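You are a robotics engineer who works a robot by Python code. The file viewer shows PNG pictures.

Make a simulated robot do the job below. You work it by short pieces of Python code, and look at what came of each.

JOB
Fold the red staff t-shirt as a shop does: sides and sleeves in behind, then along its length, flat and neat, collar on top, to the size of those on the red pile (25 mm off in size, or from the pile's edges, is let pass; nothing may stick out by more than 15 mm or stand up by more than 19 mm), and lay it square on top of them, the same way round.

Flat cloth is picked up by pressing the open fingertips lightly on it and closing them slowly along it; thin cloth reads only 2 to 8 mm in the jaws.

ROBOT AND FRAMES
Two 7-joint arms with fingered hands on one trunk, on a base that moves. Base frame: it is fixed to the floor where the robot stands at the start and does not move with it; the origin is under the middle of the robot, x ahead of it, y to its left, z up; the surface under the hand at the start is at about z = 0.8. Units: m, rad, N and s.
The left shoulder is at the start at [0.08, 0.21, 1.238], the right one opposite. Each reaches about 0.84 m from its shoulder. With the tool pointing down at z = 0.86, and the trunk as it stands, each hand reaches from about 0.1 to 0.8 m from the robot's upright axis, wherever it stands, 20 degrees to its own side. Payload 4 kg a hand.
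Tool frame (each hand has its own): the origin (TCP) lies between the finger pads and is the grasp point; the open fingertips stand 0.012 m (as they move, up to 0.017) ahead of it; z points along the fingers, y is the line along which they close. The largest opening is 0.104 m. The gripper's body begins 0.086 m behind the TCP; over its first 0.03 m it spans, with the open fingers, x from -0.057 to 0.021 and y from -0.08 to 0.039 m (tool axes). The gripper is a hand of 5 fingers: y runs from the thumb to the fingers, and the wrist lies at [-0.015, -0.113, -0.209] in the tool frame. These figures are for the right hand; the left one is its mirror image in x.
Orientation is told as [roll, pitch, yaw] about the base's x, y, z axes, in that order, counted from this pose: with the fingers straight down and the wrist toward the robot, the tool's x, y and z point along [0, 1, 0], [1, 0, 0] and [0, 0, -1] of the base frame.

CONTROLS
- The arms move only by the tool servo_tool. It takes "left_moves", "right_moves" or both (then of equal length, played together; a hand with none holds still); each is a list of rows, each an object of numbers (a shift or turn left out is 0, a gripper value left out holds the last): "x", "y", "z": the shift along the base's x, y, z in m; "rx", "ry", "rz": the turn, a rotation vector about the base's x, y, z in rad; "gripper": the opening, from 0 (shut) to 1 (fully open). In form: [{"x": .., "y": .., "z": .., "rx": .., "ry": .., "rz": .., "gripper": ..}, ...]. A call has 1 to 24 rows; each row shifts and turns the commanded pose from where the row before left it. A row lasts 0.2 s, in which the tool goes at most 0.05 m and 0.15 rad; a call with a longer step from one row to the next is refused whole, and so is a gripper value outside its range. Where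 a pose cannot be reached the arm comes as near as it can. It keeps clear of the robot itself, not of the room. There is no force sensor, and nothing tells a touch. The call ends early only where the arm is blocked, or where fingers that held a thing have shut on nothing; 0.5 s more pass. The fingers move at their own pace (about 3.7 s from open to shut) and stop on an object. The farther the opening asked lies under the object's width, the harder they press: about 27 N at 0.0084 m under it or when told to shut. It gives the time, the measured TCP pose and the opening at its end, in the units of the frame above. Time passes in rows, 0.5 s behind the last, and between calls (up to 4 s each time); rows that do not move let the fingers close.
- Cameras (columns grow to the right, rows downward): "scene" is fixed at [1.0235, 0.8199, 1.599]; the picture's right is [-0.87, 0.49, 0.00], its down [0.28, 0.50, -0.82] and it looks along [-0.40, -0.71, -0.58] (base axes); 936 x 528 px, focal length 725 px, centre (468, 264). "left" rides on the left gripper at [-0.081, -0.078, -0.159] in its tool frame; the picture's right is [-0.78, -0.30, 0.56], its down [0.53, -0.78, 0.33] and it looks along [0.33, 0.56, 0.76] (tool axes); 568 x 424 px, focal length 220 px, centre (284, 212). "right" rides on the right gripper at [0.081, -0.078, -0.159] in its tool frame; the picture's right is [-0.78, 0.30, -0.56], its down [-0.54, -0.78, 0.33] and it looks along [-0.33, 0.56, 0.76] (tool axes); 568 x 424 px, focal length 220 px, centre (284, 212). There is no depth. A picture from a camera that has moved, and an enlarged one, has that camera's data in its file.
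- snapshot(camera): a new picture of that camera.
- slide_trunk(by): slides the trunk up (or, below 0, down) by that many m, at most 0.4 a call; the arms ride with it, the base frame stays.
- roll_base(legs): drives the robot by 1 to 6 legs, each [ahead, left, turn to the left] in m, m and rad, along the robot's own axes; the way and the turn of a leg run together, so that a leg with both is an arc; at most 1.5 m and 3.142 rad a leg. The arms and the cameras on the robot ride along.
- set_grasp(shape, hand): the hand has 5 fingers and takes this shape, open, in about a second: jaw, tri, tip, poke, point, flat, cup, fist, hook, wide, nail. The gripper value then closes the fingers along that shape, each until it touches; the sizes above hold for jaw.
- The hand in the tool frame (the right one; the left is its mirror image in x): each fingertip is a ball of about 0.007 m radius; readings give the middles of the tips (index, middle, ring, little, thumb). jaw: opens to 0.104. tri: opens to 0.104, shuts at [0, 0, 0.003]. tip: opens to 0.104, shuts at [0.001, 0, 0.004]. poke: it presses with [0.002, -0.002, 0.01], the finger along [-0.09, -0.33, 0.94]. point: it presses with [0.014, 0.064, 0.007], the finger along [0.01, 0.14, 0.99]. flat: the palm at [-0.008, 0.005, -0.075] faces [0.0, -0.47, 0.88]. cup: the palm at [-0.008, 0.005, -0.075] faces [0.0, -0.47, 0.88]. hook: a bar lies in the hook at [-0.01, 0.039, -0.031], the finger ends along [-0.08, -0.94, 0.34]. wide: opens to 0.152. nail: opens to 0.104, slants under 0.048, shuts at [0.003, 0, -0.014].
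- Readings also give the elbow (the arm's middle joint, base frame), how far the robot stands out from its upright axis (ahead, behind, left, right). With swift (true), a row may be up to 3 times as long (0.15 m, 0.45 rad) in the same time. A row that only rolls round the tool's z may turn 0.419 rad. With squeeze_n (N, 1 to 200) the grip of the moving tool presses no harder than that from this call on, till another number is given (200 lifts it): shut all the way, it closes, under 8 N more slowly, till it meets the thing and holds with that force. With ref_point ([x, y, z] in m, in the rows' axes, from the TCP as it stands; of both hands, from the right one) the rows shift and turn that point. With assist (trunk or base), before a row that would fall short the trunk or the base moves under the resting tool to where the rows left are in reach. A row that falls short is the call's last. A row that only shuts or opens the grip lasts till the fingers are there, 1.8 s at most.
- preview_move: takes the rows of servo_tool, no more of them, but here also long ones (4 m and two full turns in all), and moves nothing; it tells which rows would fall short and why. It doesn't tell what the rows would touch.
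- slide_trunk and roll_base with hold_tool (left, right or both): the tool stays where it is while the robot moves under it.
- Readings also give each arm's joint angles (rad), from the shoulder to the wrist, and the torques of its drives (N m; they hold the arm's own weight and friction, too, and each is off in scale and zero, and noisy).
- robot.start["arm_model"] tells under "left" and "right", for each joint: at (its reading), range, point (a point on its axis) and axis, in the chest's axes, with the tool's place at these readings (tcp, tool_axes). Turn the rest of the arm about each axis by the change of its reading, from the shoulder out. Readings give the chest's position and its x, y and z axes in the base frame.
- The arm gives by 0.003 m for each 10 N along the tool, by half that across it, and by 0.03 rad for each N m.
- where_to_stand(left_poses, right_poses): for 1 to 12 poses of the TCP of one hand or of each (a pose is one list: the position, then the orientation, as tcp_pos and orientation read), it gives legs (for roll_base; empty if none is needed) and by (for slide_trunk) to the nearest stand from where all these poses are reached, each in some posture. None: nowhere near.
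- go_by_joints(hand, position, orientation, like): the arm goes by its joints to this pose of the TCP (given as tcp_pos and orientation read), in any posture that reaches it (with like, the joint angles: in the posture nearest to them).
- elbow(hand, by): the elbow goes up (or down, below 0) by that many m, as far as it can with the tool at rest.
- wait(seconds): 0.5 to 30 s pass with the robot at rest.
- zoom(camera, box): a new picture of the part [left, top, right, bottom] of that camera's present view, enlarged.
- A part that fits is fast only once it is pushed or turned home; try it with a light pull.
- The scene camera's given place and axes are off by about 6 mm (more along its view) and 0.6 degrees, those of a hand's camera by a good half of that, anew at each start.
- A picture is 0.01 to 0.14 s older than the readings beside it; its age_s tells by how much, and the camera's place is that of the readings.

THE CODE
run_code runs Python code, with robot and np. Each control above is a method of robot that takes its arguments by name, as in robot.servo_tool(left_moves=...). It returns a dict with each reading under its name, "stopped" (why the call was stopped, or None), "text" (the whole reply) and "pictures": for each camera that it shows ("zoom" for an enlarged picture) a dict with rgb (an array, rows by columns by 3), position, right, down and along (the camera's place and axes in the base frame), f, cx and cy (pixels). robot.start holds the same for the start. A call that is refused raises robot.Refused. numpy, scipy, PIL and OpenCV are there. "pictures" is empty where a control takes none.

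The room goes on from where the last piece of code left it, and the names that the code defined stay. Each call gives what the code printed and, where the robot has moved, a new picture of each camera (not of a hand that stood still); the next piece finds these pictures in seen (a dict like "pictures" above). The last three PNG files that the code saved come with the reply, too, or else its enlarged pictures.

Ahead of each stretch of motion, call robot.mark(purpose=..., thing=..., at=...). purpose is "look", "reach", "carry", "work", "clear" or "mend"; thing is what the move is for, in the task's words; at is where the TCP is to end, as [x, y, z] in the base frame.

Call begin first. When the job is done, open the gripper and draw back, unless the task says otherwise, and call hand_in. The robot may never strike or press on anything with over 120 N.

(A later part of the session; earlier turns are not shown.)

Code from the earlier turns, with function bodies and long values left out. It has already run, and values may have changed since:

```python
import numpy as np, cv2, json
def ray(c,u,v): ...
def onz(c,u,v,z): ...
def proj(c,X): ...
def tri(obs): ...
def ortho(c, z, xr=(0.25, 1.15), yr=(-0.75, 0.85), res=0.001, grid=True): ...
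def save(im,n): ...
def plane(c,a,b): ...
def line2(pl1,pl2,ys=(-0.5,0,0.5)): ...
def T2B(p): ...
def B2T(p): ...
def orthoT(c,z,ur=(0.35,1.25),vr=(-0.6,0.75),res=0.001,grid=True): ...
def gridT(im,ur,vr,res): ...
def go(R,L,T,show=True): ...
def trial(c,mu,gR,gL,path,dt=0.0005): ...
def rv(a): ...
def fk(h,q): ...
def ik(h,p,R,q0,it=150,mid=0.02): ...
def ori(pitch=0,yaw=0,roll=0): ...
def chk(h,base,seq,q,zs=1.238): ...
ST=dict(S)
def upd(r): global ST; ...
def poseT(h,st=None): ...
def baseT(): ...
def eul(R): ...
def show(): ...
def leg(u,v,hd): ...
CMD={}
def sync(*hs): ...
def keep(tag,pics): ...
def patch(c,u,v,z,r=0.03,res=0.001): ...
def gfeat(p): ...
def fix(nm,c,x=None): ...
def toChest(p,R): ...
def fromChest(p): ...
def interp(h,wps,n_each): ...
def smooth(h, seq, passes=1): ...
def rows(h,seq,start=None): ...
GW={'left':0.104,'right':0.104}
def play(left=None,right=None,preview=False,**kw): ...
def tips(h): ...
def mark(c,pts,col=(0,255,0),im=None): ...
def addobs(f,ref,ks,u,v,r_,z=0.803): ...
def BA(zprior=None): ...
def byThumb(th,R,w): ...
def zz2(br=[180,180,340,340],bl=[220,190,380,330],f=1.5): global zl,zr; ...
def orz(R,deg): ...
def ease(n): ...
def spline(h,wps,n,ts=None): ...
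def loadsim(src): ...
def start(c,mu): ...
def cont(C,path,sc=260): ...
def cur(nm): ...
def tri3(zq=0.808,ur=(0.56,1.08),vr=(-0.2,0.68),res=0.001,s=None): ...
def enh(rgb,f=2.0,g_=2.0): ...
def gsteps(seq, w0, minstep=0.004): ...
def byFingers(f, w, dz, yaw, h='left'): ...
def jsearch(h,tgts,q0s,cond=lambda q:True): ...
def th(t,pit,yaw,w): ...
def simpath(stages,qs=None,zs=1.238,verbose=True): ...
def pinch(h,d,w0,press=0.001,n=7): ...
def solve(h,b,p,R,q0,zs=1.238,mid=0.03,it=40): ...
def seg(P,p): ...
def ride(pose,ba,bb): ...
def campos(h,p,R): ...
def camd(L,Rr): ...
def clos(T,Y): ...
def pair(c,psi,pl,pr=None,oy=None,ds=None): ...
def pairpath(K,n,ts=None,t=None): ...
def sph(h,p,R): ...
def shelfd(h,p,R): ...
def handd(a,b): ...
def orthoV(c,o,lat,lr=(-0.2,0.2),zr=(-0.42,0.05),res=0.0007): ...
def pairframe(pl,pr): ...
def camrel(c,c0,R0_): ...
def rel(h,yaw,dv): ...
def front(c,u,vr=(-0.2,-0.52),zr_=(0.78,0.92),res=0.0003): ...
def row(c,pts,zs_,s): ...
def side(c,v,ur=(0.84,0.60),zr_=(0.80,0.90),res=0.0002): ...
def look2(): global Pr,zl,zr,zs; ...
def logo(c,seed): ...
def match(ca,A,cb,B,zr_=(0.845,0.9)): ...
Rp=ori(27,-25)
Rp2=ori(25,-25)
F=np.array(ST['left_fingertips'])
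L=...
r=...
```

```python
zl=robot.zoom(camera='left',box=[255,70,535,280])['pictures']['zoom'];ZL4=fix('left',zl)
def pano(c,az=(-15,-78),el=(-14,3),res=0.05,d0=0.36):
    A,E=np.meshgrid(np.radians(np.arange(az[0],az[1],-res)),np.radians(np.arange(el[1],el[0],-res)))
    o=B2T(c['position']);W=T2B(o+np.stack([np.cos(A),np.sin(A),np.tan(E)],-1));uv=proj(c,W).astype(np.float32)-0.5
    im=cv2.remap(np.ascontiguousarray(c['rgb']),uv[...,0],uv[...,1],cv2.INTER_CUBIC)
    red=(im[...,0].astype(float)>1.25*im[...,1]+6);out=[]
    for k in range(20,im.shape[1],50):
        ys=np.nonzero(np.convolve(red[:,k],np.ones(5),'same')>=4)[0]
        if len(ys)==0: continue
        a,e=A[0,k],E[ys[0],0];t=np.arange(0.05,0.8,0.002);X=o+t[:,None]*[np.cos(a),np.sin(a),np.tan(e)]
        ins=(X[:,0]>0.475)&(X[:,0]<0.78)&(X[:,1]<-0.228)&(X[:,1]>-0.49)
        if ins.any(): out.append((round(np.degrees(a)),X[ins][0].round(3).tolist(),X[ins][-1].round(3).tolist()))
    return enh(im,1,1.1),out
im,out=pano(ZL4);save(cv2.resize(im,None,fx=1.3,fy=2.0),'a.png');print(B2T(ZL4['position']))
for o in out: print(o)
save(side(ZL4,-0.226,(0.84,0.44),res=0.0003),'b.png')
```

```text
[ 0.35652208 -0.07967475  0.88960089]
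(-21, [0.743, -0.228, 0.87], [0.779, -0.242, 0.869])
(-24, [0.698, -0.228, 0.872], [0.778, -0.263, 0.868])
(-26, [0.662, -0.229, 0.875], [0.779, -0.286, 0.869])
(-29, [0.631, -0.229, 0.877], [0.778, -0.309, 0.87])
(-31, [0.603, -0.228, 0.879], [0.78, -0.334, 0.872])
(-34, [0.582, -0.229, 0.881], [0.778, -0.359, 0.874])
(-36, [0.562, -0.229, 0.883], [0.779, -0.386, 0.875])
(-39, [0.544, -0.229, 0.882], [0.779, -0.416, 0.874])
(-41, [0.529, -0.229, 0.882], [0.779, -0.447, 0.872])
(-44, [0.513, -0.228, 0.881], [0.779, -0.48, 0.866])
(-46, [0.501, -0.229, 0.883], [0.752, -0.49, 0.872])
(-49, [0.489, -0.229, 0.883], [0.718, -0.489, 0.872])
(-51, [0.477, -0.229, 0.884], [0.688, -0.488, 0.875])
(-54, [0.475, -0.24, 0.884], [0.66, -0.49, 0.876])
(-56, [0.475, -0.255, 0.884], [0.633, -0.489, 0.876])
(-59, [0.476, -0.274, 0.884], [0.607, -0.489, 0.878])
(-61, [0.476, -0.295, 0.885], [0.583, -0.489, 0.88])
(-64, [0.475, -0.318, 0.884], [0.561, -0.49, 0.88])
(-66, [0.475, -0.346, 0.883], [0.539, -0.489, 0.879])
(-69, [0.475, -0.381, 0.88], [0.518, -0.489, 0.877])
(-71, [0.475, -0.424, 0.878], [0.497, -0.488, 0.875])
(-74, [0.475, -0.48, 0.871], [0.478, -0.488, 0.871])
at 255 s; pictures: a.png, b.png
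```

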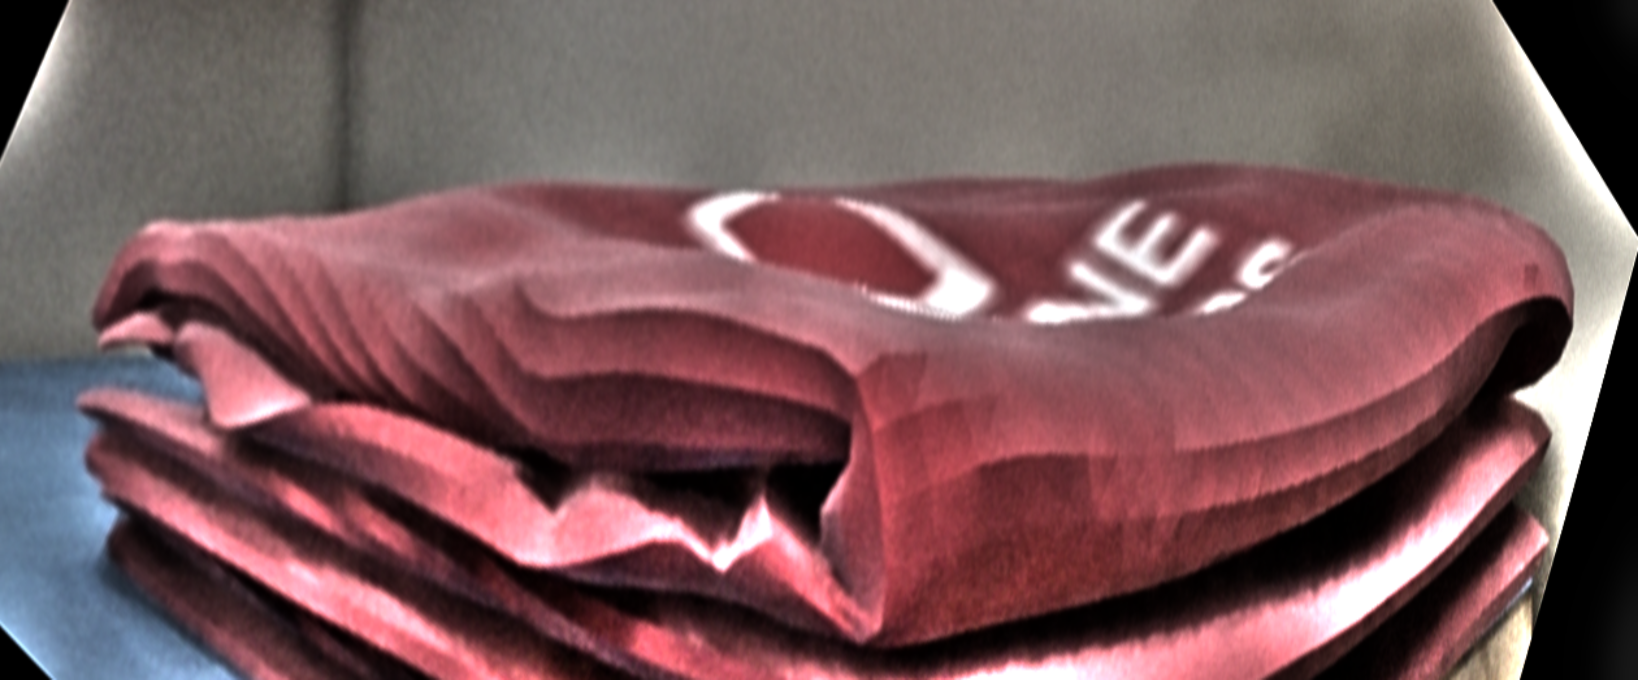

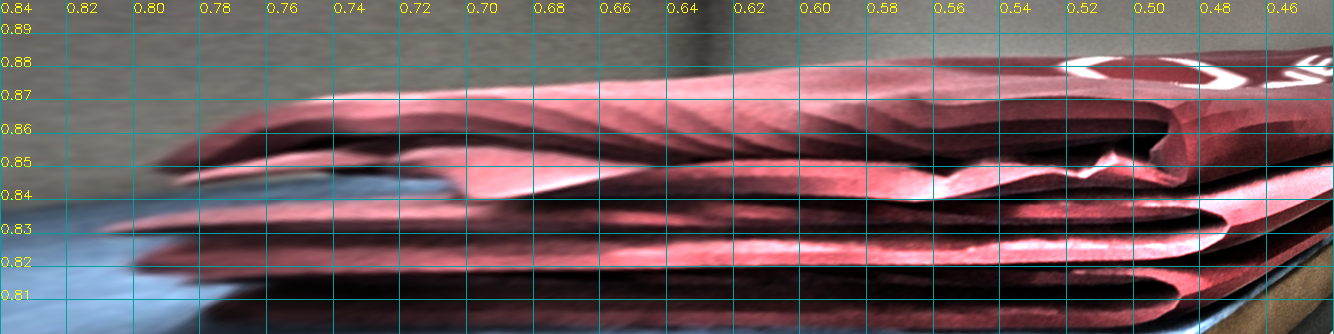

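```python
robot.mark(purpose='work',thing='red staff t-shirt: pat its middle and right corner flat',at=T2B([0.535,-0.43,0.797]).round(3).tolist())
RL,RR=ori(28,-35),ori(30,-10)
GW['right']=0.104
L=spline('left',[((0.59,-0.22,0.868),ori(41,-40),0.104),((0.643,-0.297,0.848),RL,0.104)],13,ts=[1,2])
Rr=spline('right',[((0.535,-0.429,0.842),RR,0.104)],13)
for k in (0.25,0.5,0.72,0.88,0.97,1,1,1,1):
    L.append((np.array([0.643,-0.297,0.848-k*0.045]),RL,0.104));Rr.append((np.array([0.535,-0.429,0.842-k*0.047]),RR,0.104))
FR=F*[-1,1,1]
print('low tips',np.round([(F@R.T+p)[:,2].min()-0.007 for p,R,w in L],3)[-8:],np.round([(FR@R.T+p)[:,2].min()-0.007 for p,R,w in Rr],3)[-8:])
print('wall',min((FR@R.T+p)[:,1].min()-0.007 for p,R,w in Rr),'cams',camd(L,Rr).min(),'hands',min(handd(a,b) for a,b in zip(L,Rr)))
print(np.round([campos('left',p,R) for p,R,w in L[::3]],3))
r=play(L,Rr,preview=True)
if 'fall short' not in r['text']:
    r=upd(robot.set_grasp(shape='flat',hand='right'))
    r=play(L,Rr);show();print(tips('left').round(4),tips('right').round(4))
    zs=robot.zoom(camera='scene',box=[245,135,485,275])['pictures']['zoom'];save(enh(zs['rgb'],1.7,1.2),'b.png')
```

```text
low tips [0.885 0.875 0.868 0.864 0.863 0.863 0.863 0.863] [0.88  0.87  0.862 0.858 0.857 0.857 0.857 0.857]
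wall -0.49891564356942214 cams 0.086 hands 0.043363061948409214
[[ 0.359 -0.087  0.895]
 [ 0.384 -0.129  0.917]
 [ 0.419 -0.187  0.94 ]
 [ 0.455 -0.243  0.951]
 [ 0.479 -0.281  0.952]
 [ 0.479 -0.281  0.919]
 [ 0.479 -0.281  0.907]
 [ 0.479 -0.281  0.907]]
every row is in reach
left fingertips at the last pose, as now bent (base frame): [[0.631, -0.458, 0.87], [0.655, -0.451, 0.87], [0.663, -0.428, 0.87], [0.662, -0.394, 0.87], [0.579, -0.446, 0.871]]
right fingertips at the last pose, as now bent (base frame): [[0.483, -0.513, 0.804], [0.478, -0.529, 0.804], [0.47, -0.544, 0.808], [0.461, -0.556, 0.819], [0.438, -0.503, 0.779]]
left err mm [ 1.9  0.9 -0.2] deg 0.2 w 0.096
right err mm [0.5 1.4 0.2] deg 0.2 w 0.096
t 261.4 base [  0.031  -0.071 -18.575] chest z 1.2394
left [ 0.6449 -0.2961  0.8028] z-axis [ 0.382 -0.271 -0.884] y-axis [ 0.725 -0.506  0.468] w 0.096 elb [0.31 0.07 0.97] q [-0.017, 0.541, -0.696, 0.935, -0.457, -0.365, 0.892]
right [ 0.5355 -0.4276  0.7952] z-axis [ 0.493 -0.088 -0.865] y-axis [ 0.853 -0.147  0.501] w 0.096 elb [ 0.05 -0.31  0.94] q [0.368, 0.124, -0.38, 1.325, 0.527, -0.304, -0.524]
[[ 0.6981 -0.3484  0.8695]
 [ 0.7201 -0.3366  0.8692]
 [ 0.7243 -0.3127  0.8693]
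 [ 0.7183 -0.2796  0.87  ]
 [ 0.6445 -0.3445  0.8699]] [[ 0.6071 -0.4281  0.8642]
 [ 0.6148 -0.4514  0.864 ]
 [ 0.6012 -0.4732  0.8652]
 [ 0.5727 -0.4894  0.8648]
 [ 0.5672 -0.3923  0.8641]]
at 262 s; pictures: scene, right, left, b.png
```

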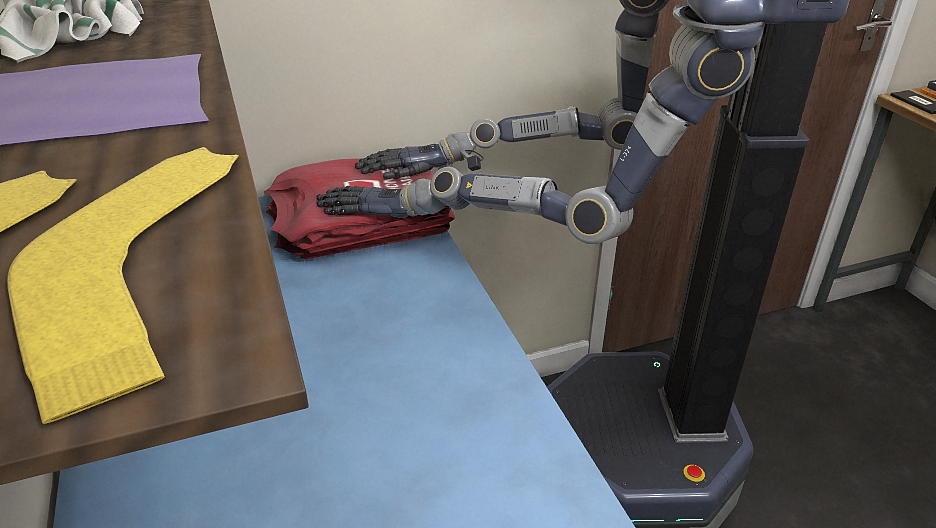

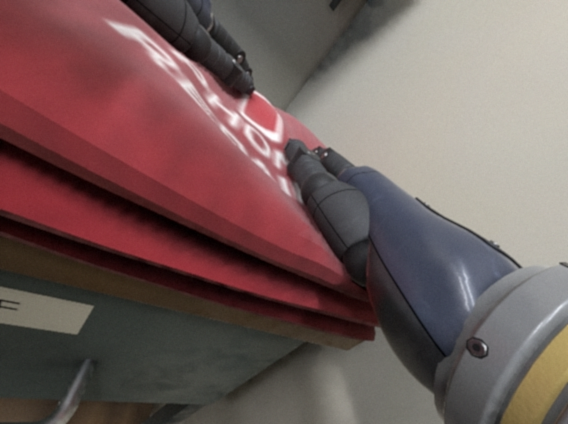

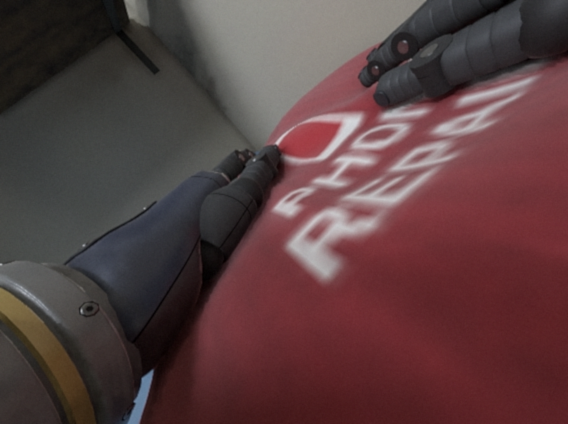

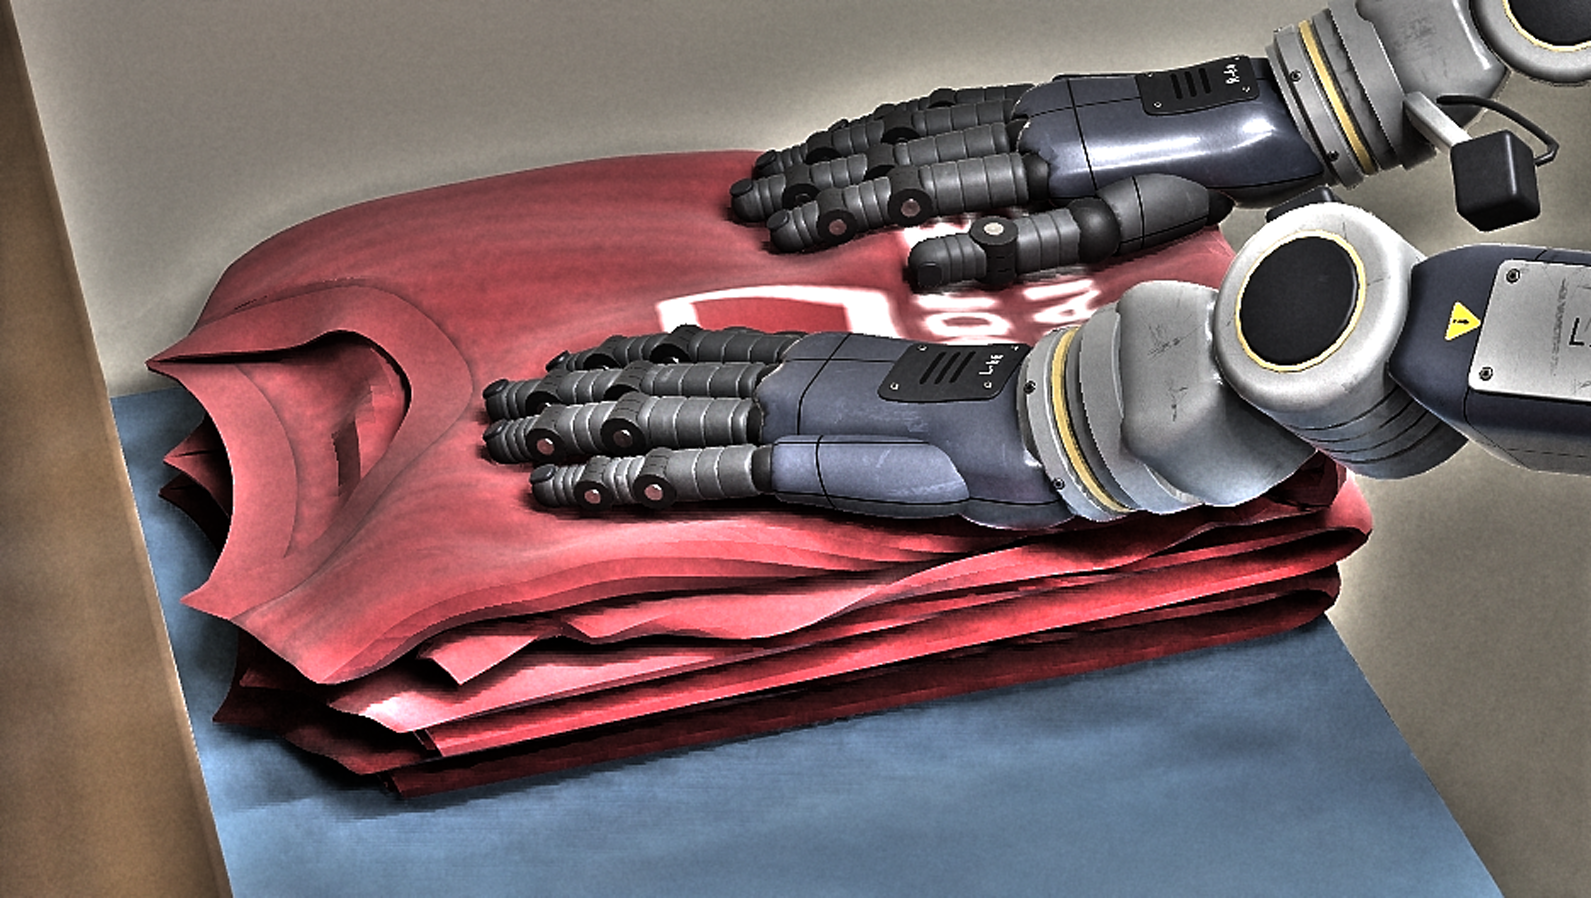

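```python
pL,pR=CMD['left'][0].copy(),CMD['right'][0].copy()
L=[(pL-[0,0,d],RL,0.104) for d in (0.002,0.004,0.005,0.005,0.005,0.005,0.005)];Rr=[(pR-[0,0,d],RR,0.104) for d in (0.002,0.004,0.005,0.005,0.005,0.005,0.005)]
r=play(L,Rr);print(tips('left')[:,2].round(4),tips('right')[:,2].round(4))
L=spline('left',[((0.642,-0.295,0.835),ori(29,-35),0.104),((0.585,-0.21,0.868),ori(42,-40),0.104),((0.49,-0.12,0.858),ori(55,-45),0.104)],20,ts=[1,2,3.1])
Rr=spline('right',[((0.534,-0.427,0.832),ori(31,-10),0.104),((0.48,-0.415,0.865),ori(42,-12),0.104),((0.40,-0.40,0.856),ori(53,-14),0.104)],20,ts=[1,2,3.1])
print('cams',camd(L,Rr).min(),'hands',min(handd(a,b) for a,b in zip(L,Rr)))
r=play(L,Rr,preview=True)
if 'fall short' not in r['text']:
    robot.mark(purpose='clear',thing='red staff t-shirt on the pile',at=T2B(Rr[-1][0]).round(3).tolist())
    r=play(L,Rr);show()
    zs=robot.zoom(camera='scene',box=[245,135,485,275])['pictures']['zoom'];save(enh(zs['rgb'],1.7,1.2),'b.png')
    zl=robot.zoom(camera='left',box=[255,70,535,280])['pictures']['zoom'];ZL4=fix('left',zl)
    zr=robot.zoom(camera='right',box=[10,70,310,295])['pictures']['zoom'];ZR4=fix('right',zr)
    im,out=pano(ZL4,az=(-15,-72));print(B2T(ZL4['position']));save(cv2.resize(im,None,fx=1.3,fy=2.0),'a.png')
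    for o in out: print(o)
    save(np.concatenate([front(ZR4,0.50),front(ZR4,0.70)],0),'c.png');print(B2T(ZR4['position']))
```

```text
left err mm [1.4 0.7 0.2] deg 0.2 w 0.096
right err mm [0.8 1.3 1.2] deg 0.2 w 0.096
[0.8649 0.8646 0.8657 0.8654 0.8668] [0.8612 0.8618 0.8613 0.8608 0.8598]
cams 0.087 hands 0.0439917889820974
every row is in reach
left fingertips at the last pose, as now bent (base frame): [[0.476, -0.234, 0.951], [0.5, -0.23, 0.956], [0.514, -0.209, 0.952], [0.518, -0.178, 0.941], [0.429, -0.218, 0.932]]
right fingertips at the last pose, as now bent (base frame): [[0.369, -0.463, 0.948], [0.369, -0.488, 0.953], [0.353, -0.505, 0.948], [0.323, -0.516, 0.937], [0.343, -0.421, 0.93]]
left err mm [ 2.4  0.3 -0.2] deg 0.2 w 0.096
right err mm [ 1.3  1.8 -0.1] deg 0.4 w 0.096
t 269.3 base [  0.031  -0.071 -18.575] chest z 1.2395
left [ 0.4924 -0.1197  0.8578] z-axis [ 0.58  -0.581 -0.571] y-axis [ 0.405 -0.403  0.821] w 0.096 elb [0.17 0.28 1.  ] q [1.827, 0.586, -2.506, 1.583, 0.656, 0.506, -0.253]
right [ 0.4013 -0.3982  0.8559] z-axis [ 0.773 -0.195 -0.603] y-axis [ 0.587 -0.141  0.797] w 0.096 elb [-0.07 -0.19  0.98] q [0.494, -0.445, -0.195, 1.655, 2.206, -0.506, -2.368]
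[ 0.31200337 -0.05538938  0.88440702]
(-21, [0.762, -0.228, 0.866], [0.779, -0.235, 0.866])
(-24, [0.71, -0.228, 0.871], [0.78, -0.259, 0.868])
(-26, [0.666, -0.228, 0.872], [0.779, -0.283, 0.868])
(-29, [0.63, -0.228, 0.873], [0.78, -0.309, 0.868])
(-31, [0.6, -0.228, 0.874], [0.778, -0.336, 0.868])
(-34, [0.574, -0.229, 0.876], [0.779, -0.364, 0.869])
(-36, [0.55, -0.228, 0.874], [0.78, -0.395, 0.865])
(-39, [0.53, -0.228, 0.876], [0.778, -0.426, 0.866])
(-41, [0.511, -0.229, 0.872], [0.78, -0.462, 0.856])
(-44, [0.495, -0.229, 0.879], [0.769, -0.489, 0.871])
(-46, [0.479, -0.228, 0.879], [0.732, -0.49, 0.87])
(-49, [0.475, -0.24, 0.879], [0.696, -0.49, 0.872])
(-51, [0.476, -0.257, 0.879], [0.663, -0.489, 0.873])
(-54, [0.476, -0.277, 0.878], [0.633, -0.489, 0.872])
(-56, [0.475, -0.297, 0.877], [0.605, -0.49, 0.87])
(-59, [0.475, -0.321, 0.877], [0.577, -0.489, 0.872])
(-61, [0.476, -0.351, 0.876], [0.552, -0.489, 0.872])
(-64, [0.475, -0.383, 0.874], [0.528, -0.489, 0.871])
(-66, [0.476, -0.423, 0.872], [0.505, -0.488, 0.87])
(-69, [0.475, -0.47, 0.869], [0.483, -0.489, 0.869])
[ 0.25893798 -0.28271501  0.88928325]
at 269 s; pictures: scene, right, left, b.png, a.png, c.png
```

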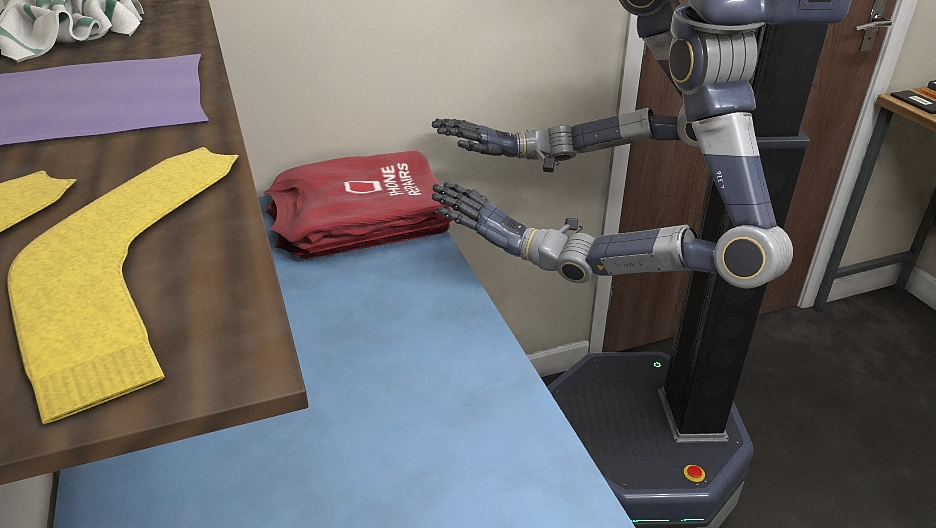

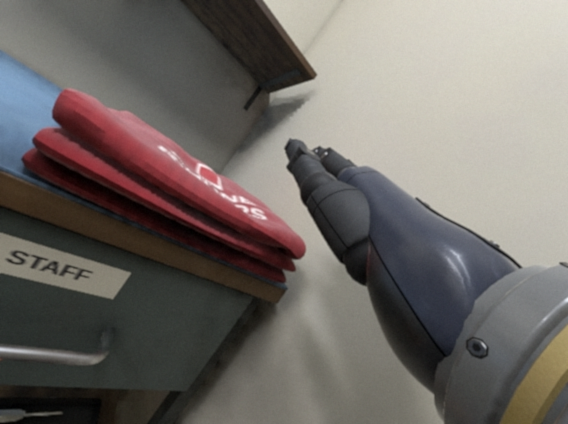

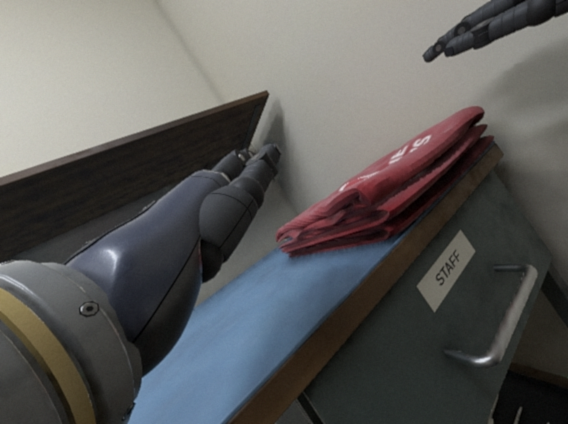

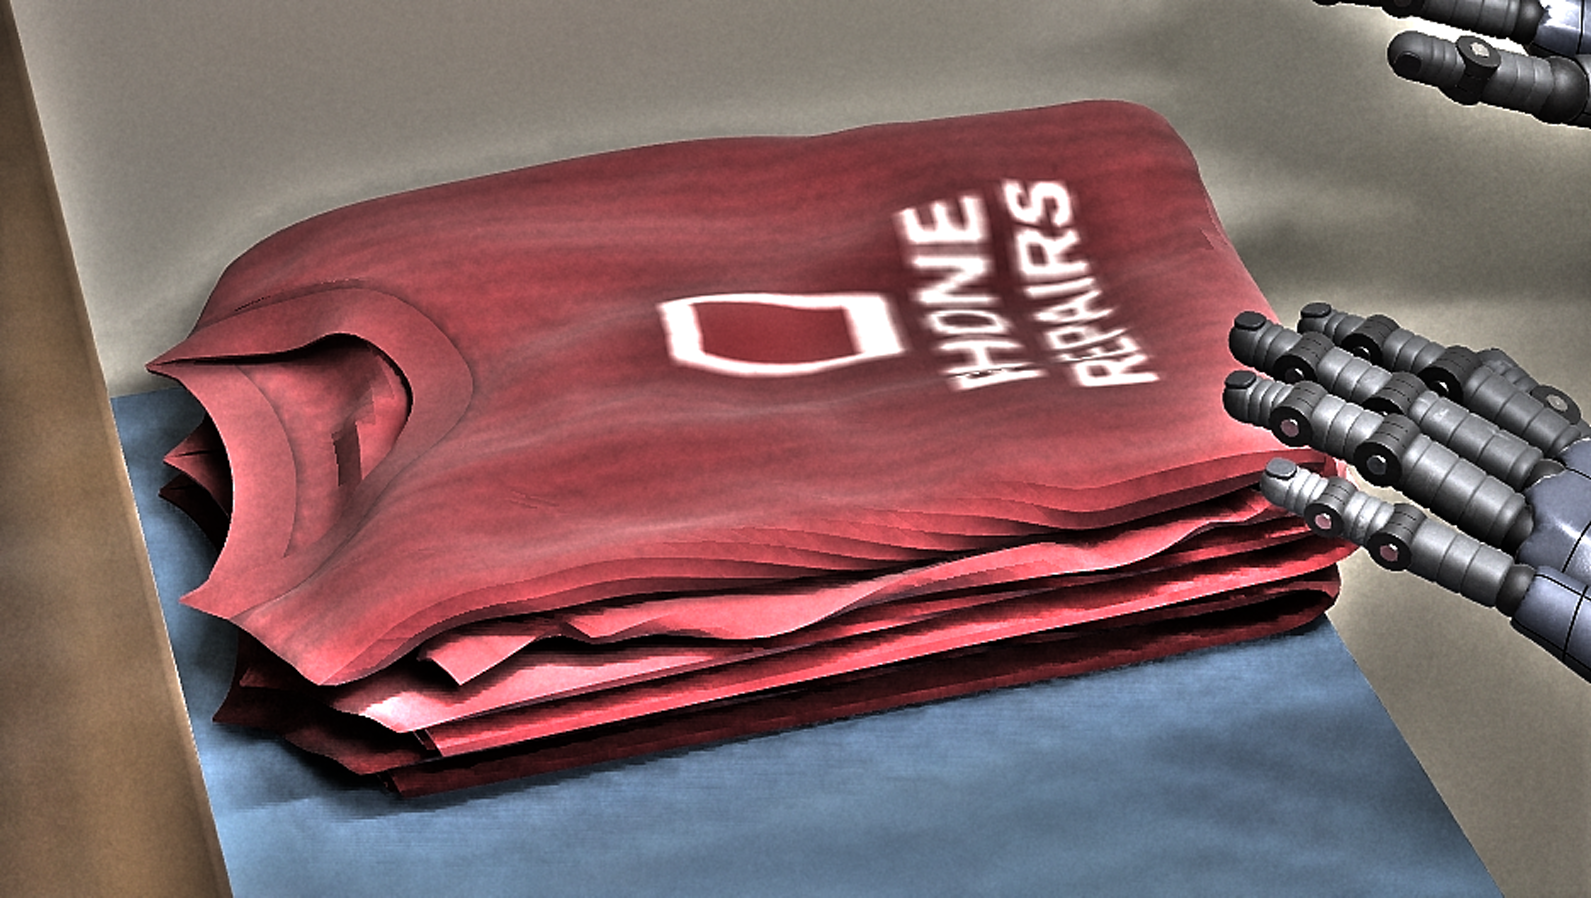

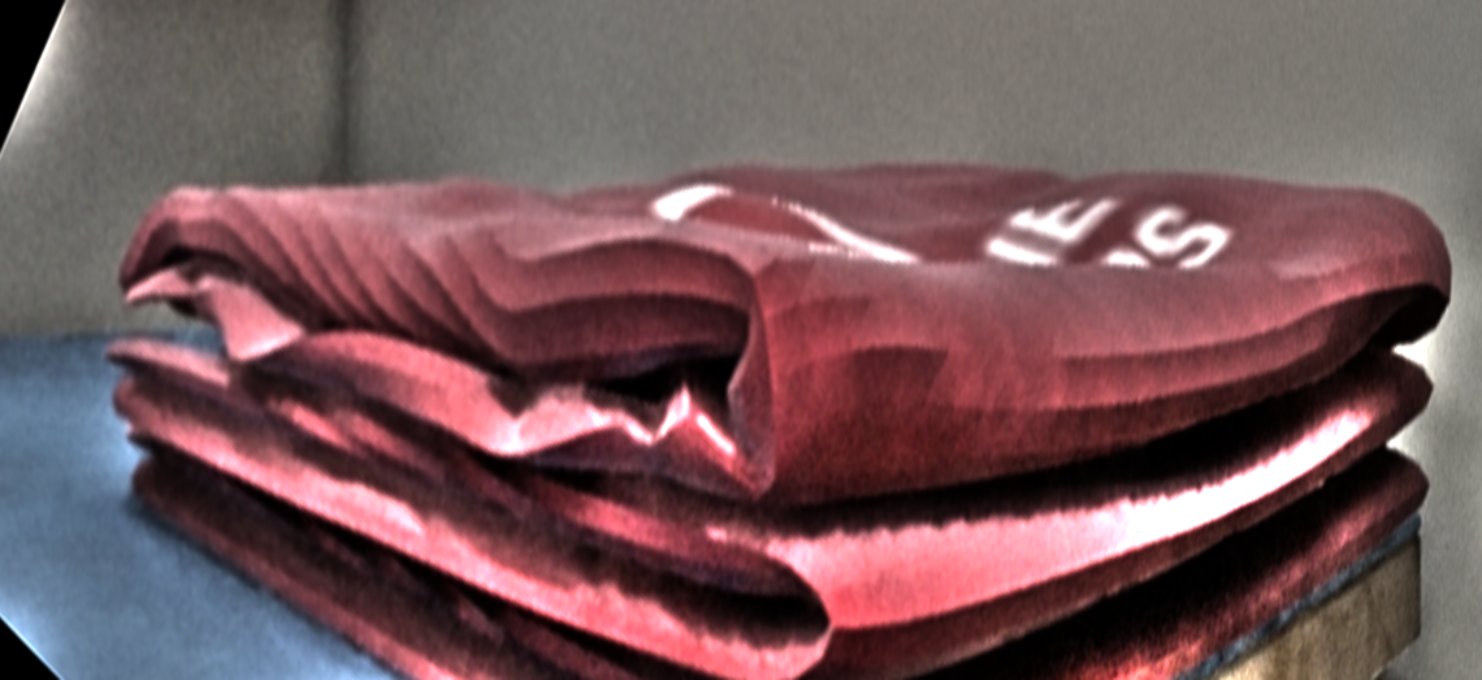

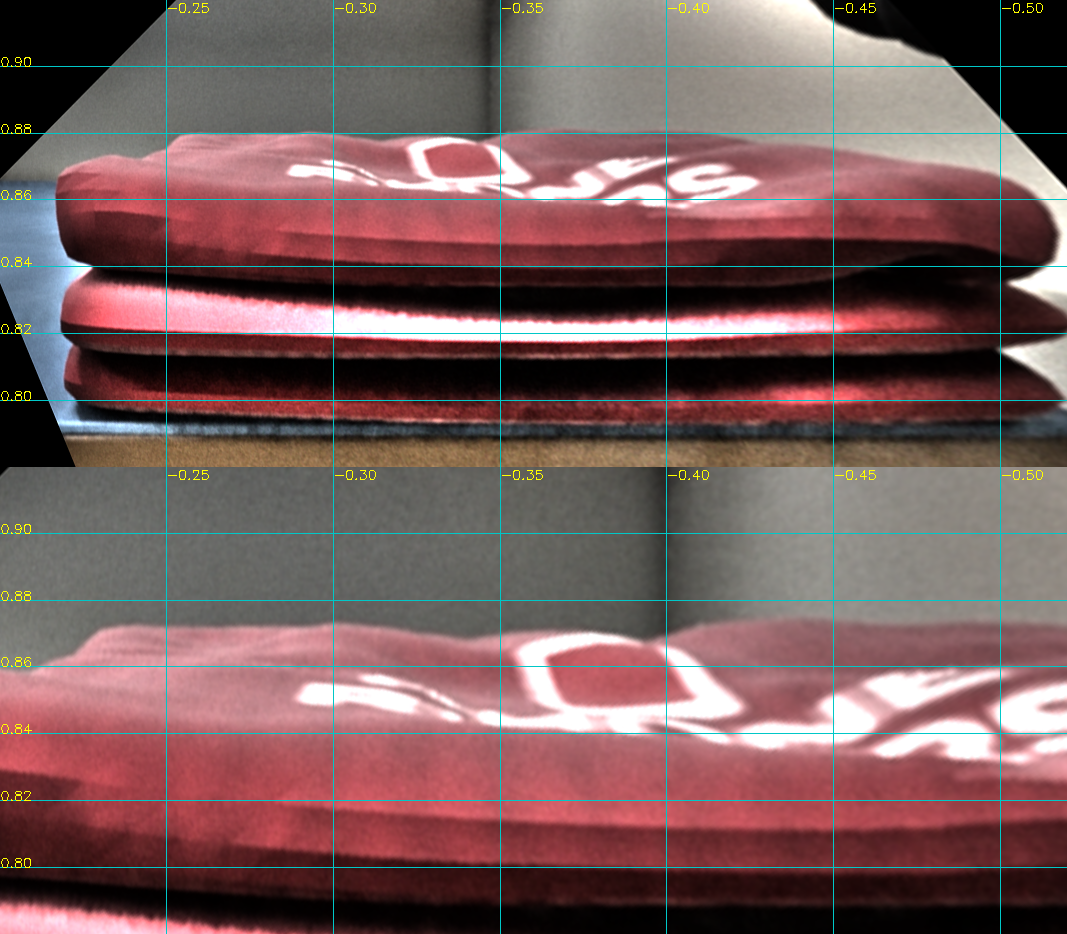

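```python
robot.mark(purpose='clear',thing='red staff t-shirt on the pile',at=T2B(poseT('right')[0]+[0,0,0.18]).round(3).tolist())
r=upd(robot.slide_trunk(by=0.18));sync();show()
P={n:cur(n) for n in ('left','right','scene')};keep('final',P);C={n:fix(n,P[n]) for n in P}
zs=robot.zoom(camera='scene',box=[245,135,485,275])['pictures']['zoom'];save(enh(zs['rgb'],1.7,1.1),'b.png')
save(np.concatenate([orthoT(C['left'],0.858,(0.42,0.9),(-0.56,-0.16),0.0007),orthoT(C['right'],0.858,(0.42,0.9),(-0.56,-0.16),0.0007),orthoT(fix('scene',zs),0.858,(0.42,0.9),(-0.56,-0.16),0.0007)],1),'o.png')
save(np.concatenate([robot.start['pictures']['scene']['rgb'],P['scene']['rgb']],0),'c.png')
```

```text
t 272.1 base [  0.031  -0.071 -18.575] chest z 1.4193
left [ 0.4929 -0.12    1.0375] z-axis [ 0.579 -0.581 -0.572] y-axis [ 0.406 -0.403  0.82 ] w 0.096 elb [0.17 0.28 1.18] q [1.827, 0.586, -2.506, 1.581, 0.658, 0.506, -0.255]
right [ 0.4013 -0.3983  1.0356] z-axis [ 0.774 -0.194 -0.603] y-axis [ 0.587 -0.14   0.797] w 0.096 elb [-0.07 -0.19  1.16] q [0.494, -0.445, -0.194, 1.653, 2.206, -0.508, -2.368]
at 272 s; pictures: scene, right, left, b.png, o.png, c.png
```

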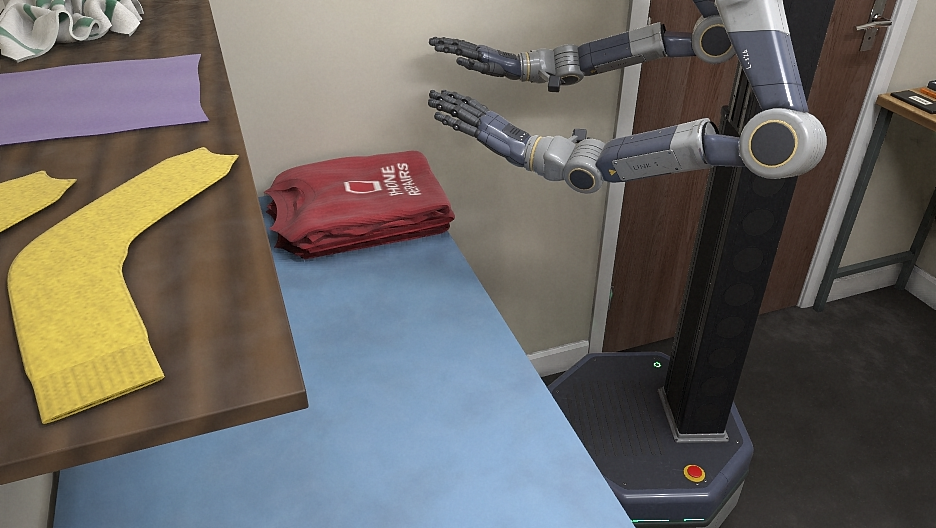

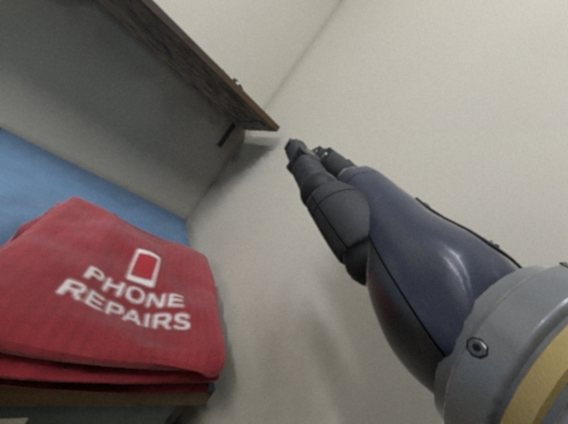

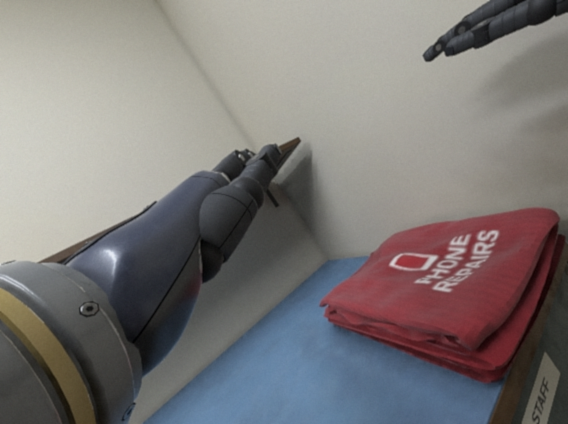

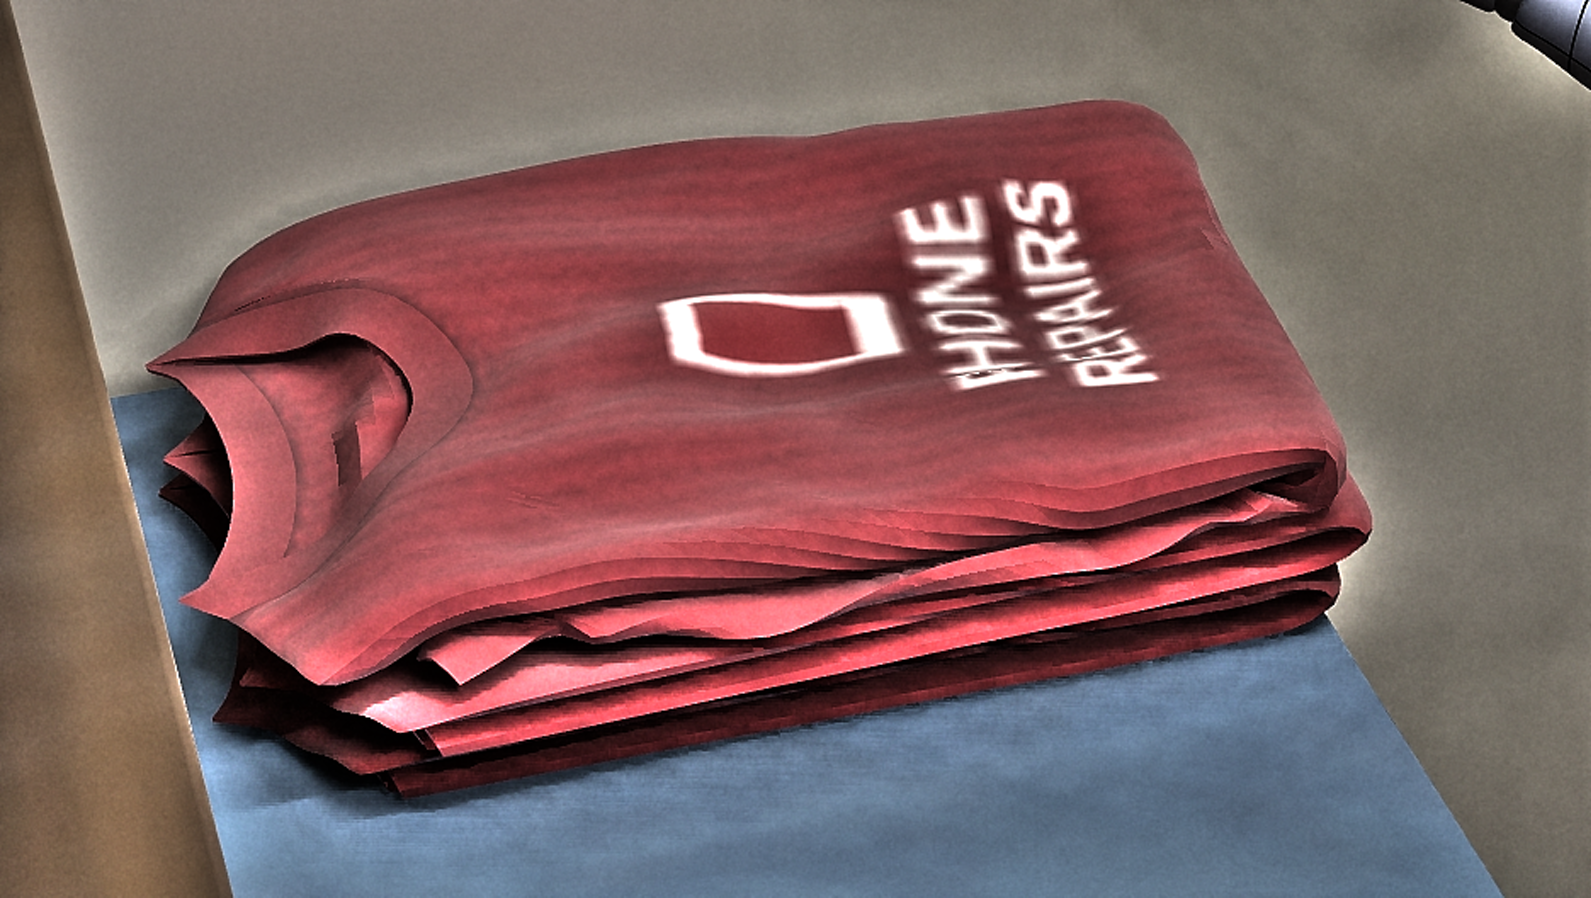

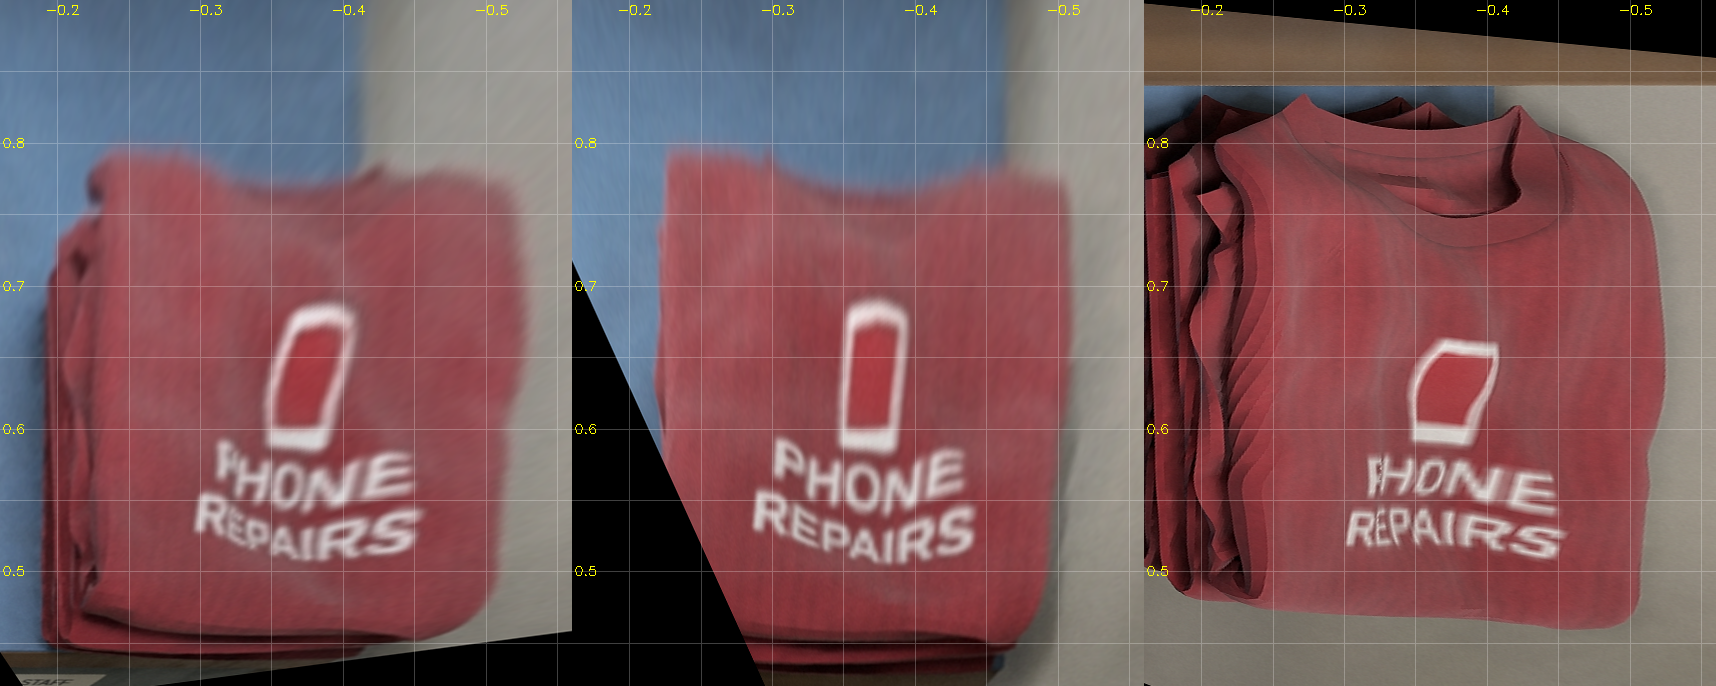

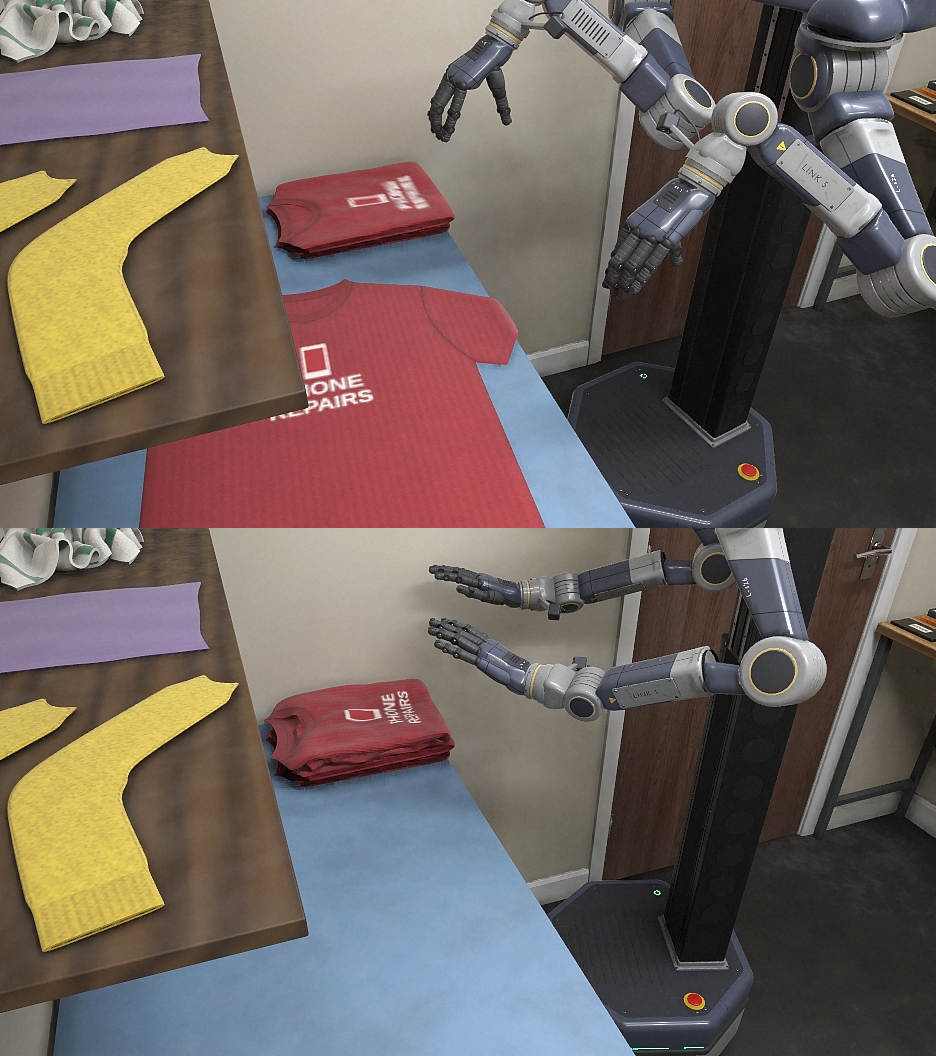

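Request:
hand_in()

```text
Handed in.
```

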